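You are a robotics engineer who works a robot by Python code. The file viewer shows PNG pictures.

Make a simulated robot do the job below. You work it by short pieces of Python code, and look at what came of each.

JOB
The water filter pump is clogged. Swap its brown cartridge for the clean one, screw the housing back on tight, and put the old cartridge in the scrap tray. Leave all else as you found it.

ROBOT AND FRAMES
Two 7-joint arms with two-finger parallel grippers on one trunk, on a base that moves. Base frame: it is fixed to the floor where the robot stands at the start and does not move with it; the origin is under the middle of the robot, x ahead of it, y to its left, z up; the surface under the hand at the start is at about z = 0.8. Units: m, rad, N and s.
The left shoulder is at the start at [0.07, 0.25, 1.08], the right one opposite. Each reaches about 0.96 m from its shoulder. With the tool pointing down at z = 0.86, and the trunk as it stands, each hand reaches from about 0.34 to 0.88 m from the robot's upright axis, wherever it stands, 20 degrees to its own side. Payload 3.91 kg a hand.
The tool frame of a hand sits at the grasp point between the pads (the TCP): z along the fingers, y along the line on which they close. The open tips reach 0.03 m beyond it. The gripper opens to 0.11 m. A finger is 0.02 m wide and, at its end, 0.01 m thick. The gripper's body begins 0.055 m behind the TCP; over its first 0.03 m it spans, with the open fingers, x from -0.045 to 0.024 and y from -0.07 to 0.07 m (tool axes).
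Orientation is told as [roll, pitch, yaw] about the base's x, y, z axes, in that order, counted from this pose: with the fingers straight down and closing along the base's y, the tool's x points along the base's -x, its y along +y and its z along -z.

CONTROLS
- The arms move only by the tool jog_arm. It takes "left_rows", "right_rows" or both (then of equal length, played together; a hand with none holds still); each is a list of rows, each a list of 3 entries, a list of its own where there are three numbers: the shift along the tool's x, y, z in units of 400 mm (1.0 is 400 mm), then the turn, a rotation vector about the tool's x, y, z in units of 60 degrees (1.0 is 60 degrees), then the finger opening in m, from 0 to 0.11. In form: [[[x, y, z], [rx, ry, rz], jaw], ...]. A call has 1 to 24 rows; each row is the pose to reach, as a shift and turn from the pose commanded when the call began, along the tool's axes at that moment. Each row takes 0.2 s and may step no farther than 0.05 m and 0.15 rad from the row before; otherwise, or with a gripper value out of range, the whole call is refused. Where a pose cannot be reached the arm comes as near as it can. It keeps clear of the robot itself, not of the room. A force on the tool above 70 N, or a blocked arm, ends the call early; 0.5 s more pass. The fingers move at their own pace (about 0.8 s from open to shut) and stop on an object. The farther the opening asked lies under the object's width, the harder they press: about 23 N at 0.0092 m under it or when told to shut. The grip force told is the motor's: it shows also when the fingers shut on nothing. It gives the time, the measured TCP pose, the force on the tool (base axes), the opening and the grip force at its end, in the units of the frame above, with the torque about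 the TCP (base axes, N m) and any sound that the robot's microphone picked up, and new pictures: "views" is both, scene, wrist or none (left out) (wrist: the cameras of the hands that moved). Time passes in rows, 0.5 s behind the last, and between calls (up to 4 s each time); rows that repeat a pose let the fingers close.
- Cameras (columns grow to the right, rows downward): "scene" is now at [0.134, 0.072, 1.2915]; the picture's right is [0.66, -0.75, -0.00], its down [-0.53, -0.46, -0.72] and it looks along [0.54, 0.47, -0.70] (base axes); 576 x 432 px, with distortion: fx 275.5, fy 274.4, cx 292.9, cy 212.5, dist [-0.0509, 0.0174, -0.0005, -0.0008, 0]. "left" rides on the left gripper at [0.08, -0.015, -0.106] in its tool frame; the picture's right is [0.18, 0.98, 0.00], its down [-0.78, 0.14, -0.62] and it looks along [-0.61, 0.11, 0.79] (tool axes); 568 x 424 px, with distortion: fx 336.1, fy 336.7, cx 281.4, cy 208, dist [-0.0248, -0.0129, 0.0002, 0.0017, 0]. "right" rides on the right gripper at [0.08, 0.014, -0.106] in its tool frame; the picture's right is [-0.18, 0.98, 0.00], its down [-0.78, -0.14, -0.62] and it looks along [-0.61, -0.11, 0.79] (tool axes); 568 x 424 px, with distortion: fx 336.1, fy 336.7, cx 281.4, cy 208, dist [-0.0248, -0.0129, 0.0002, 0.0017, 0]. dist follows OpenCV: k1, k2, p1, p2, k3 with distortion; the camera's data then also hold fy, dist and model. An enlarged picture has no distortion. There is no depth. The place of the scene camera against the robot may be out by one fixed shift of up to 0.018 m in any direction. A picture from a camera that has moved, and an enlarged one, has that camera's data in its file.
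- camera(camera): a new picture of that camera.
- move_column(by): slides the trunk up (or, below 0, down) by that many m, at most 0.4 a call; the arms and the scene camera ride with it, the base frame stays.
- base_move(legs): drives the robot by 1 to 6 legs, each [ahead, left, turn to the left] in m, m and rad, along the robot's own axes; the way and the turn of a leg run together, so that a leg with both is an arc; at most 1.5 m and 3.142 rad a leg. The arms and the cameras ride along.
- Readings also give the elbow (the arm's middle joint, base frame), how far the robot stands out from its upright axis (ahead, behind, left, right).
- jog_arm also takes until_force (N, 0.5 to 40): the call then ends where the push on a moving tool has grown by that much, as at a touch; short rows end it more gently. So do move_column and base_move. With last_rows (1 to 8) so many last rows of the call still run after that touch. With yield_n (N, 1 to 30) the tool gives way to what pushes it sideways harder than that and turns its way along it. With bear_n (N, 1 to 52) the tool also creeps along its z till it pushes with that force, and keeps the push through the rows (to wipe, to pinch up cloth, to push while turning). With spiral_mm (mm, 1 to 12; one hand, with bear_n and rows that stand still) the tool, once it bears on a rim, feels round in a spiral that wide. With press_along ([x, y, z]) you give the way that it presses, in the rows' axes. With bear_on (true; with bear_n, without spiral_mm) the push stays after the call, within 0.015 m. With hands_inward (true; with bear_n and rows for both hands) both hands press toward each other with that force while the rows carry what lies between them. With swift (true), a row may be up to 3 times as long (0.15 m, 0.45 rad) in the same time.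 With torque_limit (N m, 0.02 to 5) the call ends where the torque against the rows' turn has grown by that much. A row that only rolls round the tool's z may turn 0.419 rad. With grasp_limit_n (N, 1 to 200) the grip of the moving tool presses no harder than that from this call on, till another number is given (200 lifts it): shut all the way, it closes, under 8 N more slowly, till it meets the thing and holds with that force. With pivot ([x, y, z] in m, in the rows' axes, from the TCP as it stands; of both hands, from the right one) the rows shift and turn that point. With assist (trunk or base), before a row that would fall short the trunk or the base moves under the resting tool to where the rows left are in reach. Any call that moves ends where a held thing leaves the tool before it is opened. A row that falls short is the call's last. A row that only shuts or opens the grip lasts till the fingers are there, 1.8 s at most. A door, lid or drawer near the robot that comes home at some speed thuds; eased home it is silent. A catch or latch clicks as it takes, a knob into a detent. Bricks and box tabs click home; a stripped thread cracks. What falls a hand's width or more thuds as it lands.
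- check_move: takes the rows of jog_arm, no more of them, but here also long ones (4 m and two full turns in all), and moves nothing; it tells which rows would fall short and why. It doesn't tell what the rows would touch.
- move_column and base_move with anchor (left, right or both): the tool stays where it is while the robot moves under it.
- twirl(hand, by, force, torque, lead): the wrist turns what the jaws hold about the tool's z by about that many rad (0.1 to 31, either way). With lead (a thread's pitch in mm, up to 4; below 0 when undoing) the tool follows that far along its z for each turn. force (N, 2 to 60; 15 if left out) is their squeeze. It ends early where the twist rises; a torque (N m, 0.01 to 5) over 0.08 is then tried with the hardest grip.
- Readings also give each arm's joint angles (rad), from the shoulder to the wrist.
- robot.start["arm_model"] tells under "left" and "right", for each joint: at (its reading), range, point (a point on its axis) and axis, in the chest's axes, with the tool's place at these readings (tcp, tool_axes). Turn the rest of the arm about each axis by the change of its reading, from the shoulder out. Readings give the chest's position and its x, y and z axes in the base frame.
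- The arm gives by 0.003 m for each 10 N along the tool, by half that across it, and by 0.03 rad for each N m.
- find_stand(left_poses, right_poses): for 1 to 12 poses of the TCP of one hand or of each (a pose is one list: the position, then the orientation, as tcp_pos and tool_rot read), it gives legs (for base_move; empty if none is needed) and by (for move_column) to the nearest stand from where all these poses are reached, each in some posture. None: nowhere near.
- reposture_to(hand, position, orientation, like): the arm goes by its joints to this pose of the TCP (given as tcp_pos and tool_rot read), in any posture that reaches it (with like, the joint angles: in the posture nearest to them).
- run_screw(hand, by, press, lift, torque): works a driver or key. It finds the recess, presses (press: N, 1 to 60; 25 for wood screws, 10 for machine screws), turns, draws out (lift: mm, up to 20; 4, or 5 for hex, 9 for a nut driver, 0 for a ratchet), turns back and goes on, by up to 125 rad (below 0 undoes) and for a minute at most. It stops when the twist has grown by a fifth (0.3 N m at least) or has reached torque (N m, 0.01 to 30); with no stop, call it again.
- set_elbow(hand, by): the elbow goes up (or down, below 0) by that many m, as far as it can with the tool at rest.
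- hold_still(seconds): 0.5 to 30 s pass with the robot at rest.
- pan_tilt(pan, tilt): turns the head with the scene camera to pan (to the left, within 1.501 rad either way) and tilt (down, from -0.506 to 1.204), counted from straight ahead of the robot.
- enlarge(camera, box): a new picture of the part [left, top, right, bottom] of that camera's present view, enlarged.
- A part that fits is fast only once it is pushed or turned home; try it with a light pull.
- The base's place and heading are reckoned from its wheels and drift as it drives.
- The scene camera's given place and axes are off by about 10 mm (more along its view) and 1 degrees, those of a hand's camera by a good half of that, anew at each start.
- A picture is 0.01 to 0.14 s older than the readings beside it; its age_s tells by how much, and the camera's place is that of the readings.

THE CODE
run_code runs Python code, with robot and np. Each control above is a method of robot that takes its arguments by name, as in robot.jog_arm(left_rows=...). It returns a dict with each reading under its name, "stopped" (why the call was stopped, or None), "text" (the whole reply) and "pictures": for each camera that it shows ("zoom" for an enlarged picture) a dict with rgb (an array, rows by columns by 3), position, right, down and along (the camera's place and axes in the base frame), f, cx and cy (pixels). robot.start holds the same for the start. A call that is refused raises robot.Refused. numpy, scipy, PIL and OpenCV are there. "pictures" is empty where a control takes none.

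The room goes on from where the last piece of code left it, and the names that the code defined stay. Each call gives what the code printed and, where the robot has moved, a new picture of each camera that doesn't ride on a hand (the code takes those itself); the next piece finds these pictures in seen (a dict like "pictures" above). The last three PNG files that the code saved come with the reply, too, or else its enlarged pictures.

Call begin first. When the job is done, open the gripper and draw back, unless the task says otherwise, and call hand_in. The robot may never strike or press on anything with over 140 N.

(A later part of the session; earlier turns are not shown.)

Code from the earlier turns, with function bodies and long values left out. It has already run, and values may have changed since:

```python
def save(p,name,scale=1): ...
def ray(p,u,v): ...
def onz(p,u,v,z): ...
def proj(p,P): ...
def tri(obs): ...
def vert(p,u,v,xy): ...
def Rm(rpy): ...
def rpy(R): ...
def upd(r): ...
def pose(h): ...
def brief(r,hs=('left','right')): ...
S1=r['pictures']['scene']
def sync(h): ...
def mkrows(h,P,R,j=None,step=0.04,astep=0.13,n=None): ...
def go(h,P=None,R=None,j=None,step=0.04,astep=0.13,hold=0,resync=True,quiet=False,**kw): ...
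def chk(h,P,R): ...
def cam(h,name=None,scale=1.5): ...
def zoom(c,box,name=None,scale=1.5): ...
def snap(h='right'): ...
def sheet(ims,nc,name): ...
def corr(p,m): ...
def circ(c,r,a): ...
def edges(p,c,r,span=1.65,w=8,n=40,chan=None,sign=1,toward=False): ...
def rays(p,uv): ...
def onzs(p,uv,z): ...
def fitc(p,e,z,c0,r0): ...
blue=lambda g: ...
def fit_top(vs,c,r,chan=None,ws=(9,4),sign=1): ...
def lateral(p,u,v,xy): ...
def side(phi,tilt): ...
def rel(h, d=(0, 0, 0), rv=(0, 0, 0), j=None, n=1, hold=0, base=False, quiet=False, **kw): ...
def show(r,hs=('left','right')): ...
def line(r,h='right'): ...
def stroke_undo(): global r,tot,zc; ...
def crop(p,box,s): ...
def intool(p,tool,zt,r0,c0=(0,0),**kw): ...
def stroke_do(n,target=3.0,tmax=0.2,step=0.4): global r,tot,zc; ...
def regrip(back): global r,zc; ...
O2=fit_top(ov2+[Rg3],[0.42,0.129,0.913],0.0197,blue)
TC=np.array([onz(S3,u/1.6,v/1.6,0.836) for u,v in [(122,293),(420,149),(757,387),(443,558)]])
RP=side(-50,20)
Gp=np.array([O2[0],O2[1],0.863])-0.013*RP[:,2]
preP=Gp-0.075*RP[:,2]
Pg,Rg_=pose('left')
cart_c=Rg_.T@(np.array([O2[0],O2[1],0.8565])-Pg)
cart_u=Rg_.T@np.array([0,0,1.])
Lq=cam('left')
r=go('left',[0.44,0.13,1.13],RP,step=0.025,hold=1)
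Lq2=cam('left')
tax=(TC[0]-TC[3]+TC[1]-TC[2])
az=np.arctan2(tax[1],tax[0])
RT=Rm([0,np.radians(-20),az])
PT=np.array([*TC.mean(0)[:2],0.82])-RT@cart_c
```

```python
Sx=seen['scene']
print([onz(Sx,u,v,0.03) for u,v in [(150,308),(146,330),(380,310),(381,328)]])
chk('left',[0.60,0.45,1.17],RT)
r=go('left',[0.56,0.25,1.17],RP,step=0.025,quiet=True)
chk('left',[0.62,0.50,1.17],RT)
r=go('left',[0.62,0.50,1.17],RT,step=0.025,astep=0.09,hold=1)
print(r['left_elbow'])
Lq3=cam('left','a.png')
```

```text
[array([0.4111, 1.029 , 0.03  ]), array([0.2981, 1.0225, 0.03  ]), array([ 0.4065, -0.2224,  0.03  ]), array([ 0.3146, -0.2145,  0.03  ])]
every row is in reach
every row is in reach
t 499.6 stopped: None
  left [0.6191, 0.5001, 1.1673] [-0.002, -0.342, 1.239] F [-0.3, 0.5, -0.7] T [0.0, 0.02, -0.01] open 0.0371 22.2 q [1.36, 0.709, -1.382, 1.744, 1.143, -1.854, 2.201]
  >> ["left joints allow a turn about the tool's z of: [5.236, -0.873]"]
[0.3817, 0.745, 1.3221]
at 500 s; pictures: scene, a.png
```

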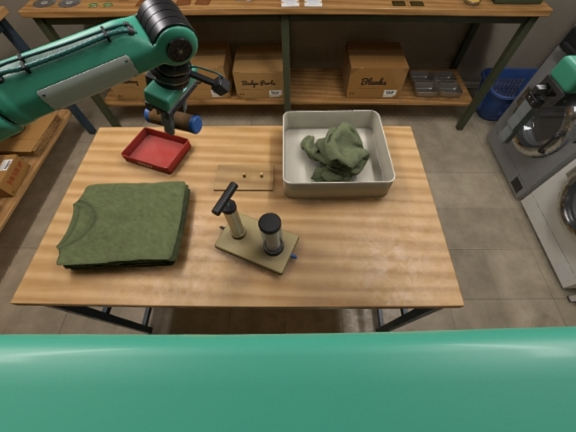

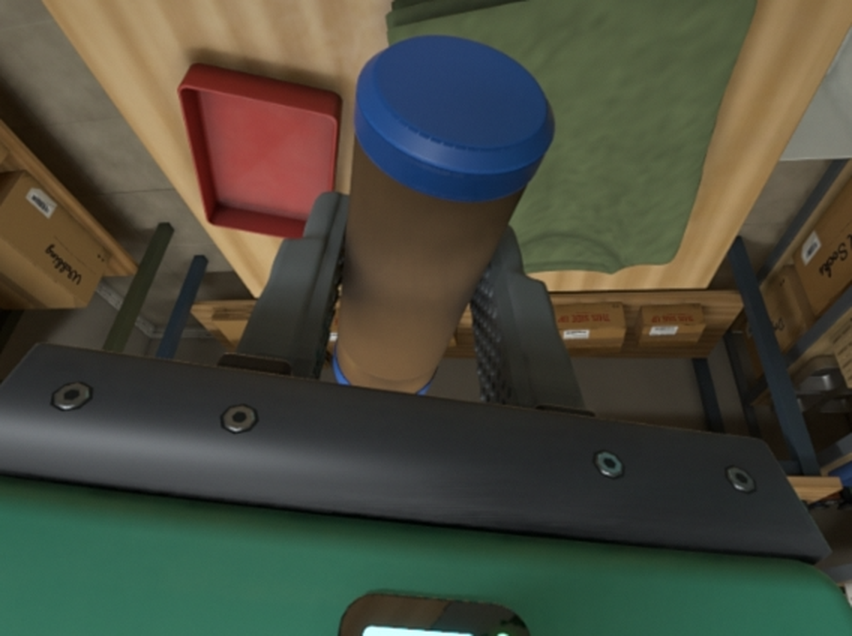

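```python
r=upd(robot.base_move(legs=[[0.0,0.15,0],[0.09,0,0]]));show(r)
r=upd(robot.move_column(by=-0.16));show(r);print(r['robot x, y, heading'],r['chest position'],r['left_elbow'])
Lq4=cam('left','a.png',2)
r=upd(robot.pan_tilt(pan=0.35,tilt=0.75));S4=r['pictures']['scene'];save(S4,'b.png',2)
chk('left',PT+[0,0,0.1],RT);chk('left',PT,RT)
```

```text
t 502.3 stopped: None
  left [0.7129, 0.6543, 1.1668] [0.002, -0.341, 1.239] F [-0.3, 0.5, -2.4] T [-0.01, 0.02, 0.02] open 0.0371 21.9 q [1.36, 0.707, -1.382, 1.74, 1.141, -1.852, 2.199]
  right [0.5721, -0.0176, 1.2595] [0.0, 0.004, -0.003] F [0.7, 1.0, 0.6] T [0.03, 0.02, -0.01] open 0.11 0.0 q [1.607, 1.349, -1.424, 2.035, -1.484, 1.728, -2.445]
t 504.9 stopped: None
  left [0.71, 0.6542, 1.0088] [-0.002, -0.342, 1.238] F [-0.4, 0.0, -0.8] T [0.01, 0.0, -0.02] open 0.0371 21.8 q [1.368, 0.709, -1.388, 1.74, 1.148, -1.852, 2.201]
  right [0.5697, -0.0166, 1.1014] [-0.001, -0.003, -0.002] F [0.1, -0.6, 0.1] T [0.0, 0.0, 0.03] open 0.11 0.1 q [1.634, 1.349, -1.449, 2.033, -1.48, 1.724, -2.445]
[0.092, 0.402, -0.001] [0.0968, 0.3993, 1.2243] [0.4726, 0.9014, 1.1645]
every row is in reach
every row is in reach
at 506 s; pictures: scene, a.png, b.png
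```

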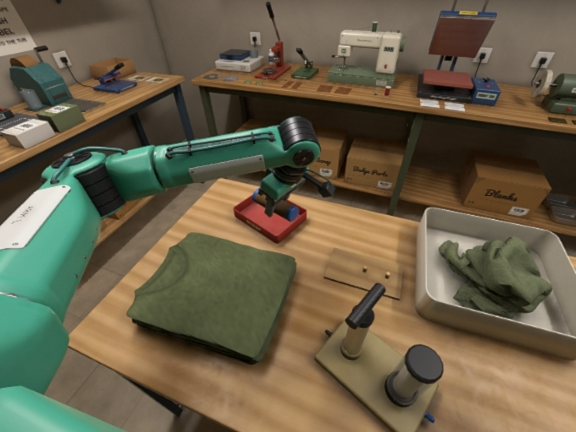

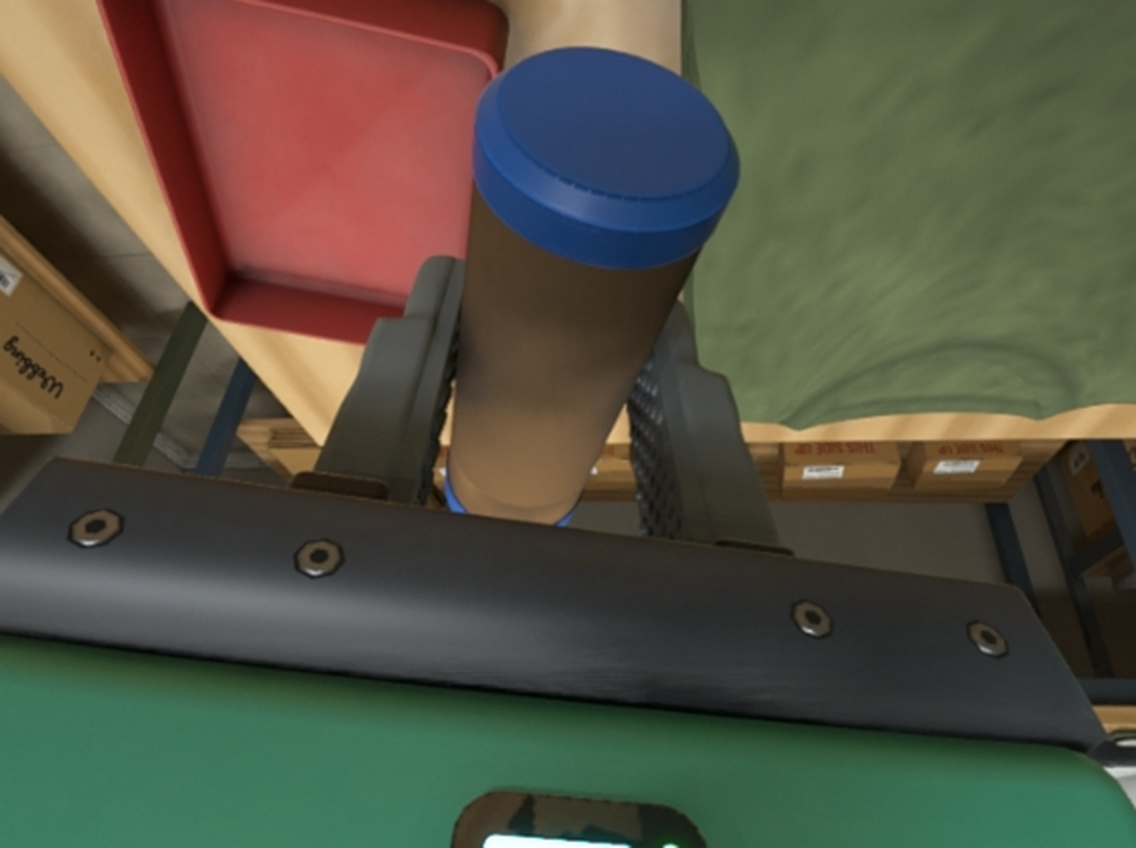

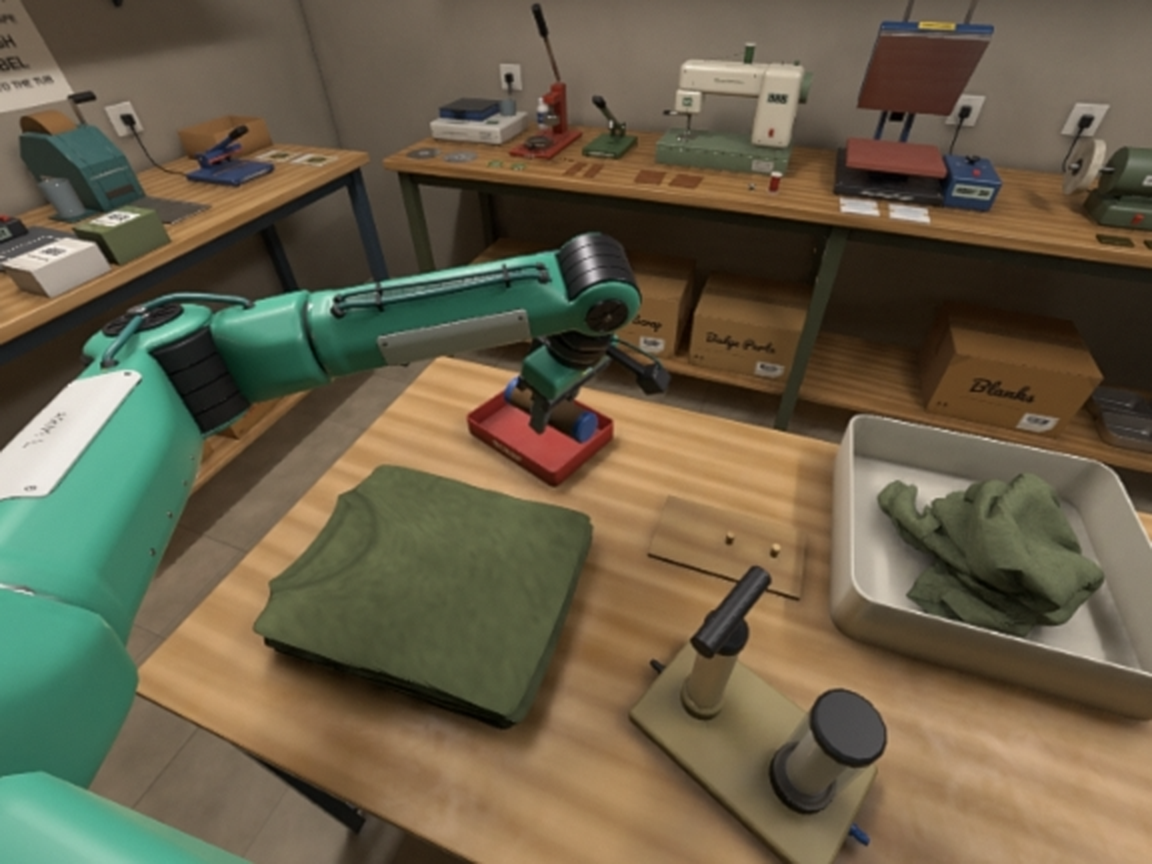

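```python
print('scene',[onz(S4,u/2,v/2,0.836) for u,v in [(467,415),(613,425),(555,467)]])
print('hand',[onz(Lq4,u/2,v/2,0.836) for u,v in [(205,317),(497,60)]])
print('hand0',[onz(Lq3,u/1.5,v/1.5,0.836) for u,v in [(178,85),(340,115),(205,222)]])
print('cap',onz(S4,848/2,727/2,0.974),'peg',onz(S4,730/2,536/2,0.8165))
r=go('left',PT+[0,0,0.09],RT,step=0.02,hold=1)
Lq5=cam('left','a.png',2)
zoom('scene',[220,150,330,255],'b.png',1.5);
print(proj(Lq5,TC)*2)
```

```text
scene [array([0.8033, 0.8485, 0.836 ]), array([0.8623, 0.618 , 0.836 ]), array([0.7468, 0.6699, 0.836 ])]
hand [array([0.9577, 0.8013, 0.836 ]), array([0.7494, 0.6753, 0.836 ])]
hand0 [array([0.8845, 0.6158, 0.836 ]), array([0.7447, 0.6663, 0.836 ]), array([0.9556, 0.7909, 0.836 ])]
cap [0.4547 0.2939 0.974 ] peg [0.7269 0.4053 0.8165]
t 508.3 stopped: None
  left [0.8336, 0.7248, 0.9219] [0.0, -0.345, 1.242] F [-0.5, -0.1, -1.3] T [-0.02, 0.02, 0.03] open 0.0371 22.0 q [1.307, 0.592, -1.433, 1.204, 1.037, -1.574, 1.861]
  >> ["left joints allow a turn about the tool's z of: [4.887, -1.222]"]
[[ 704.3898  399.9358]
 [ 348.1281  346.8572]
 [ 245.447  -355.8045]
 [1055.2307 -154.1985]]
at 508 s; pictures: scene, a.png, b.png
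```

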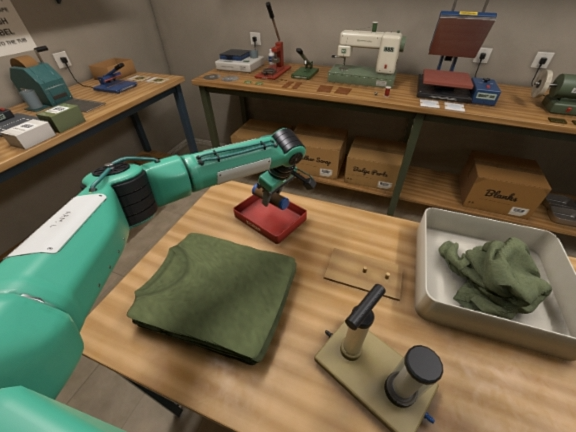

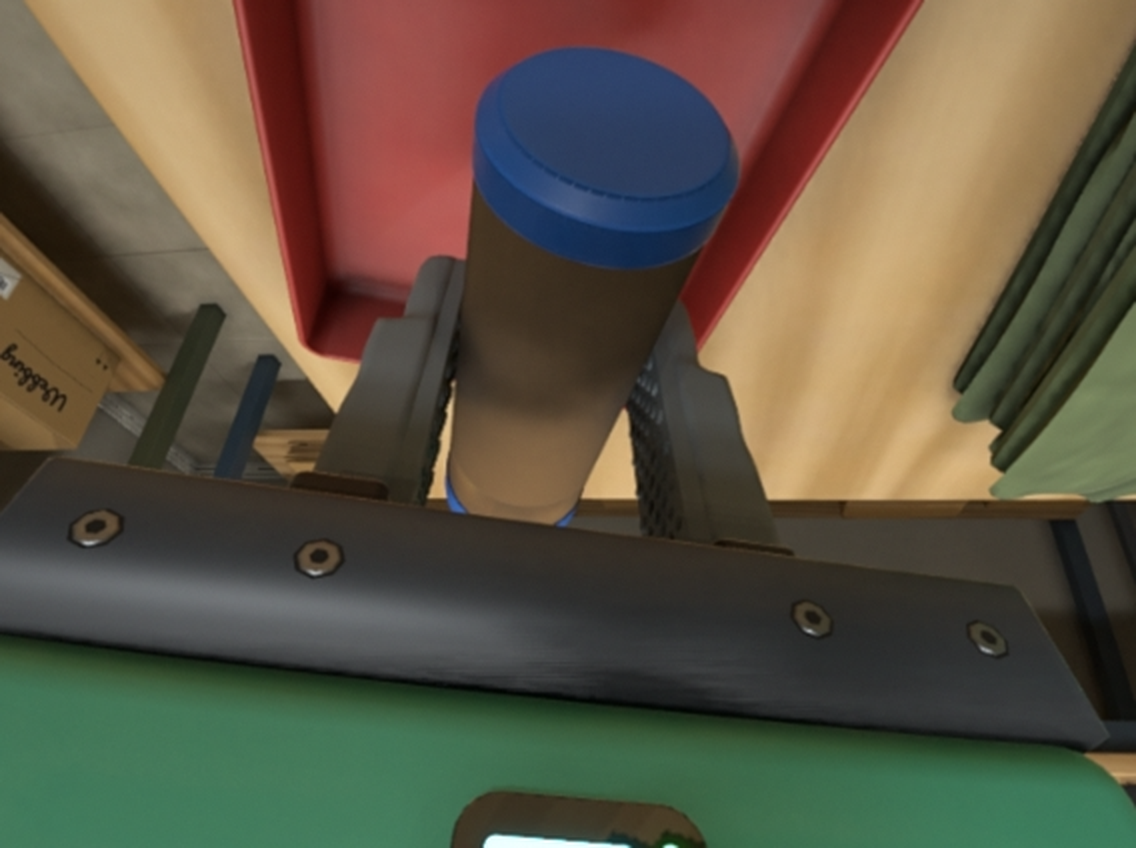

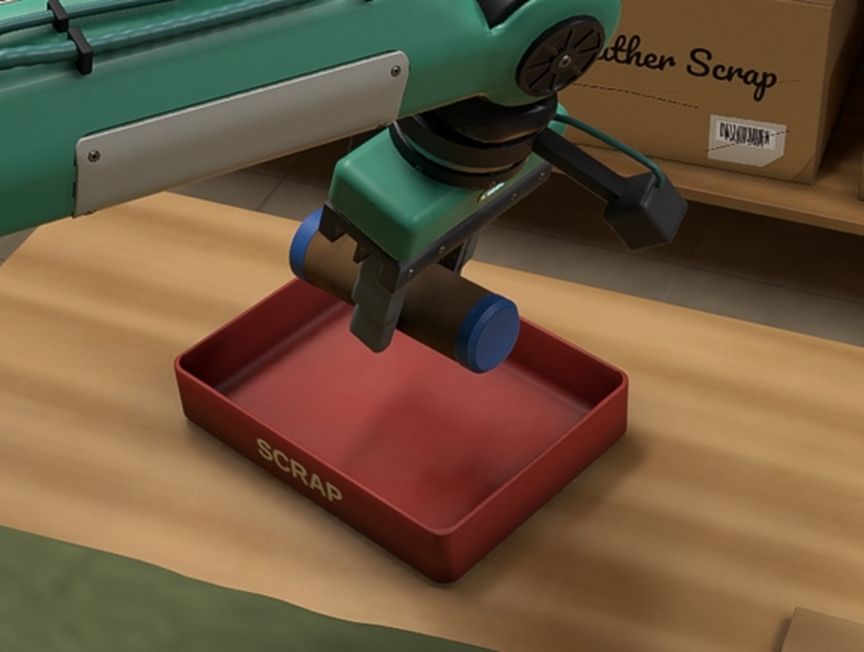

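```python
PT2=PT+[0.009,-0.003,0]
r=go('left',PT2+[0,0,0.05],RT,step=0.015,hold=1,quiet=True)
r=go('left',PT2+[0,0,0.015],RT,step=0.005,hold=1,until_force=4)
if not r['stopped']:
    r=rel('left',[0,0,-0.028],base=True,n=18,until_force=3)
Lq6=cam('left','a.png',1.5)
zoom('scene',[220,150,330,255],'b.png',1.5);
```

```text
t 511.7 stopped: None
  left [0.8423, 0.7204, 0.8476] [-0.002, -0.346, 1.239] F [-0.3, 0.3, -2.0] T [-0.03, 0.02, 0.0] open 0.0371 21.6 q [1.23, 0.524, -1.459, 1.072, 0.998, -1.459, 1.843]
  >> ["left joints allow a turn about the tool's z of: [4.887, -1.222]"]
t 514.2 stopped: stopped in row 10 (left hand): the force on the tool changed by as much as was asked; the commanded pose now lies on the row's line, as far along as the tool got
  left [0.8414, 0.7207, 0.8346] [0.0, -0.346, 1.239] F [0.5, -0.1, -0.4] T [0.01, 0.0, 0.02] open 0.0371 22.1 q [1.215, 0.515, -1.457, 1.051, 0.988, -1.442, 1.841]
  >> ["left joints allow a turn about the tool's z of: [4.887, -1.222]", "stopped in row 10 (left hand): the force on the tool changed by as much as was asked; the commanded pose now lies on the row's line, as far along as the tool got"]
at 514 s; pictures: scene, a.png, b.png
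```

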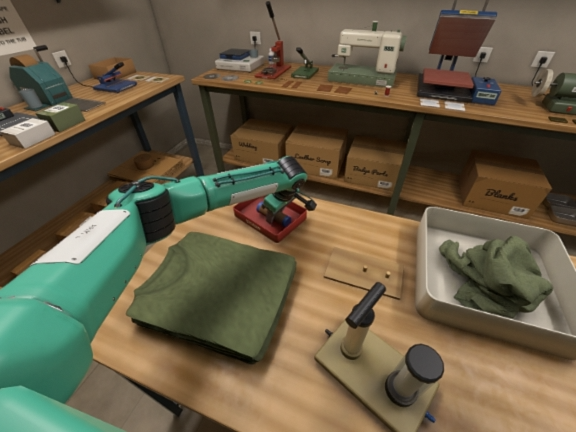

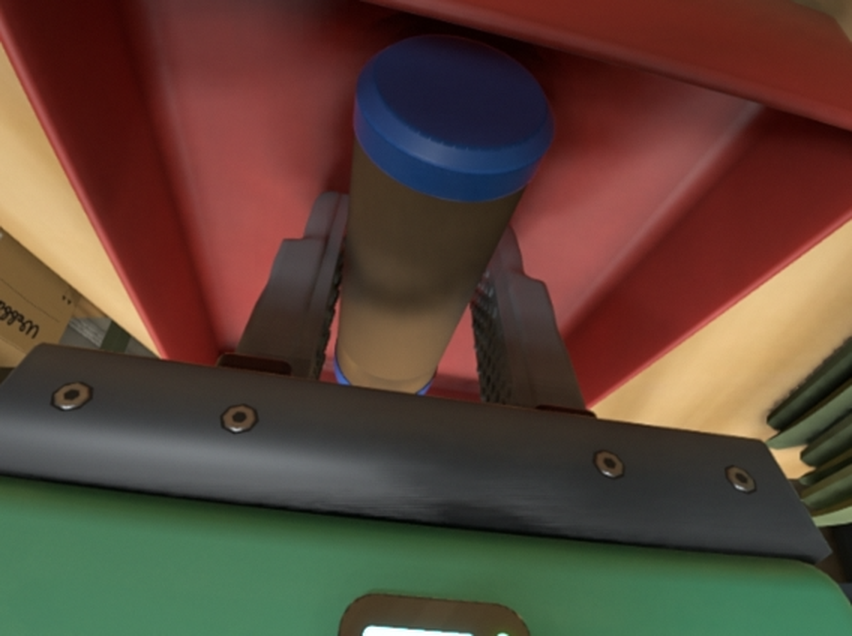

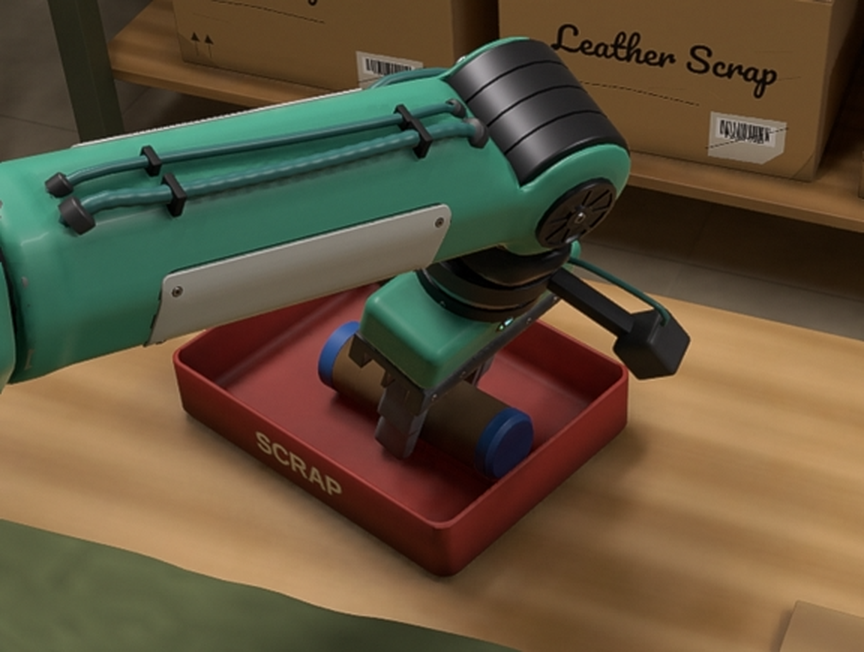

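```python
r=rel('left',j=0.044,hold=4,quiet=True)
r=rel('left',j=0.058,hold=3)
r=rel('left',[0,0,0.09],base=True,n=12,hold=1,until_force=5)
Lq7=cam('left')
r=go('left',[0.62,0.80,1.08],Rm([0,0,0.6]),j=0.11,hold=1)
r=upd(robot.base_move(legs=[[-0.09,0,0],[0,-0.15,0]]))
r=upd(robot.move_column(by=0.05))
r=upd(robot.hold_still(seconds=2));show(r)
r=upd(robot.pan_tilt(pan=0.2,tilt=0.85));S5=r['pictures']['scene']
sheet([S1['rgb'],S5['rgb']],2,'a.png')
zoom('scene',[225,180,365,335],'b.png',1.5)
zoom('scene',[150,130,260,215],'c.png',1.3);
```

```text
t 517.0 stopped: None
  left [0.8419, 0.7209, 0.8348] [0.001, -0.347, 1.239] F [-0.2, 0.0, 1.3] T [0.03, 0.01, 0.0] open 0.058 0.1 q [1.215, 0.511, -1.457, 1.045, 0.988, -1.443, 1.838]
  >> ["left joints allow a turn about the tool's z of: [4.887, -1.222]"]
t 521.0 stopped: None
  left [0.8421, 0.7216, 0.9261] [0.001, -0.347, 1.239] F [0.5, 0.4, 0.2] T [0.05, -0.03, -0.02] open 0.058 0.1 q [1.318, 0.569, -1.421, 1.168, 1.033, -1.587, 1.838]
  >> ["left joints allow a turn about the tool's z of: [4.887, -1.222]"]
t 523.3 stopped: None
  left [0.6209, 0.7993, 1.0794] [0.0, 0.002, 0.599] F [-0.1, 0.1, -0.4] T [0.01, 0.01, 0.01] open 0.1099 0.2 q [1.363, 1.194, -1.189, 1.901, 1.56, -1.77, 1.288]
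  >> ["left joints allow a turn about the tool's z of: [4.189, -1.571]"]
t 529.0 stopped: None
  left [0.5332, 0.6484, 1.1294] [0.0, 0.002, 0.594] F [0.7, -1.0, 0.5] T [0.0, 0.01, -0.01] open 0.1099 0.0 q [1.365, 1.192, -1.185, 1.901, 1.562, -1.775, 1.29]
  right [0.4786, -0.1682, 1.1506] [0.001, 0.001, -0.007] F [0.1, -0.7, 0.2] T [0.0, 0.01, 0.01] open 0.11 0.1 q [1.658, 1.347, -1.47, 2.028, -1.473, 1.726, -2.447]
at 530 s; pictures: scene, a.png, b.png, c.png
```

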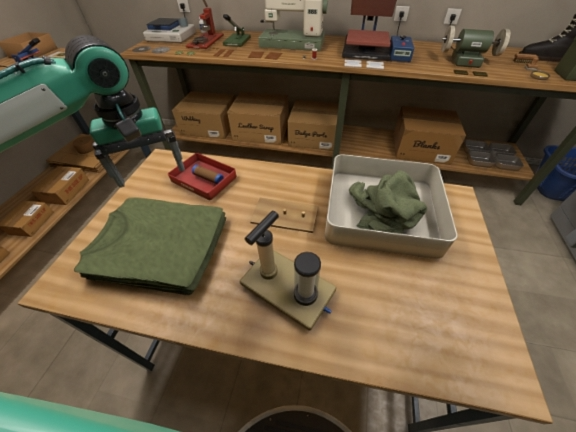

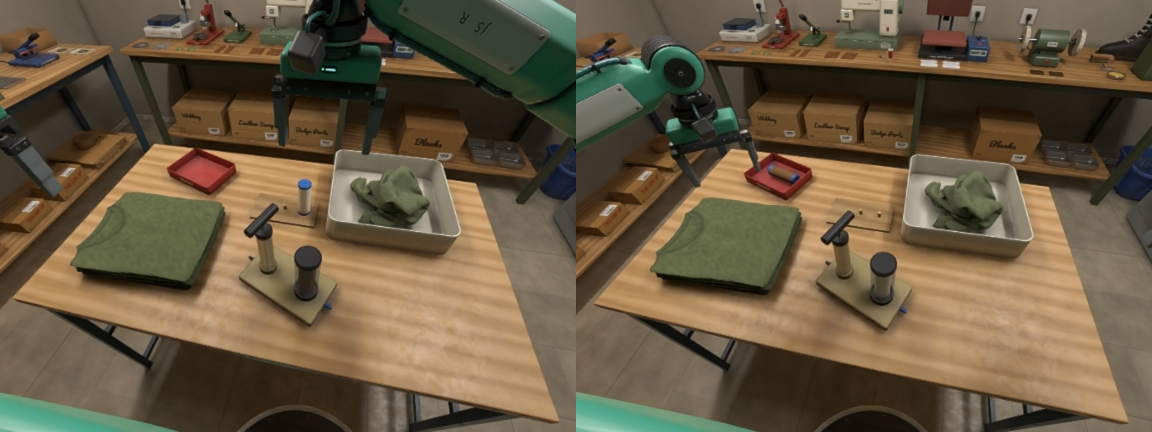

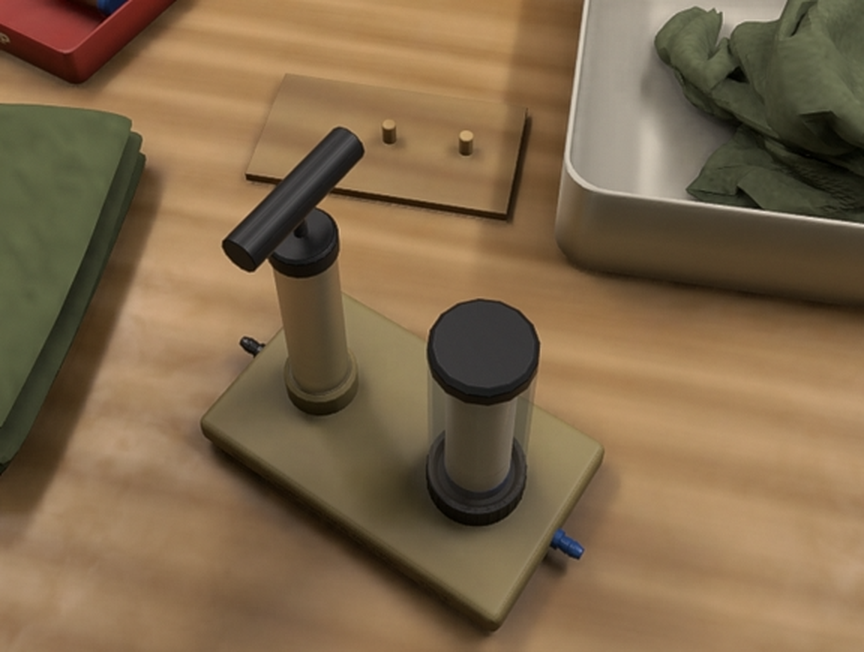

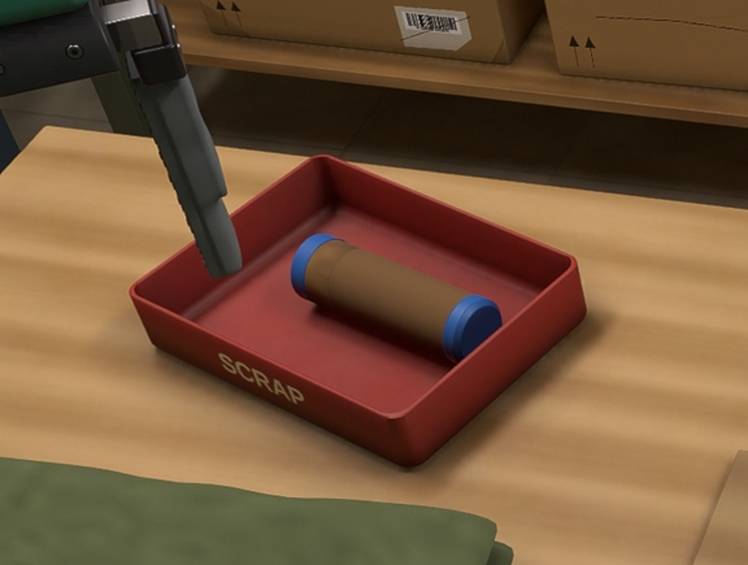

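Request:
hand_in()

```text
Handed in.
```

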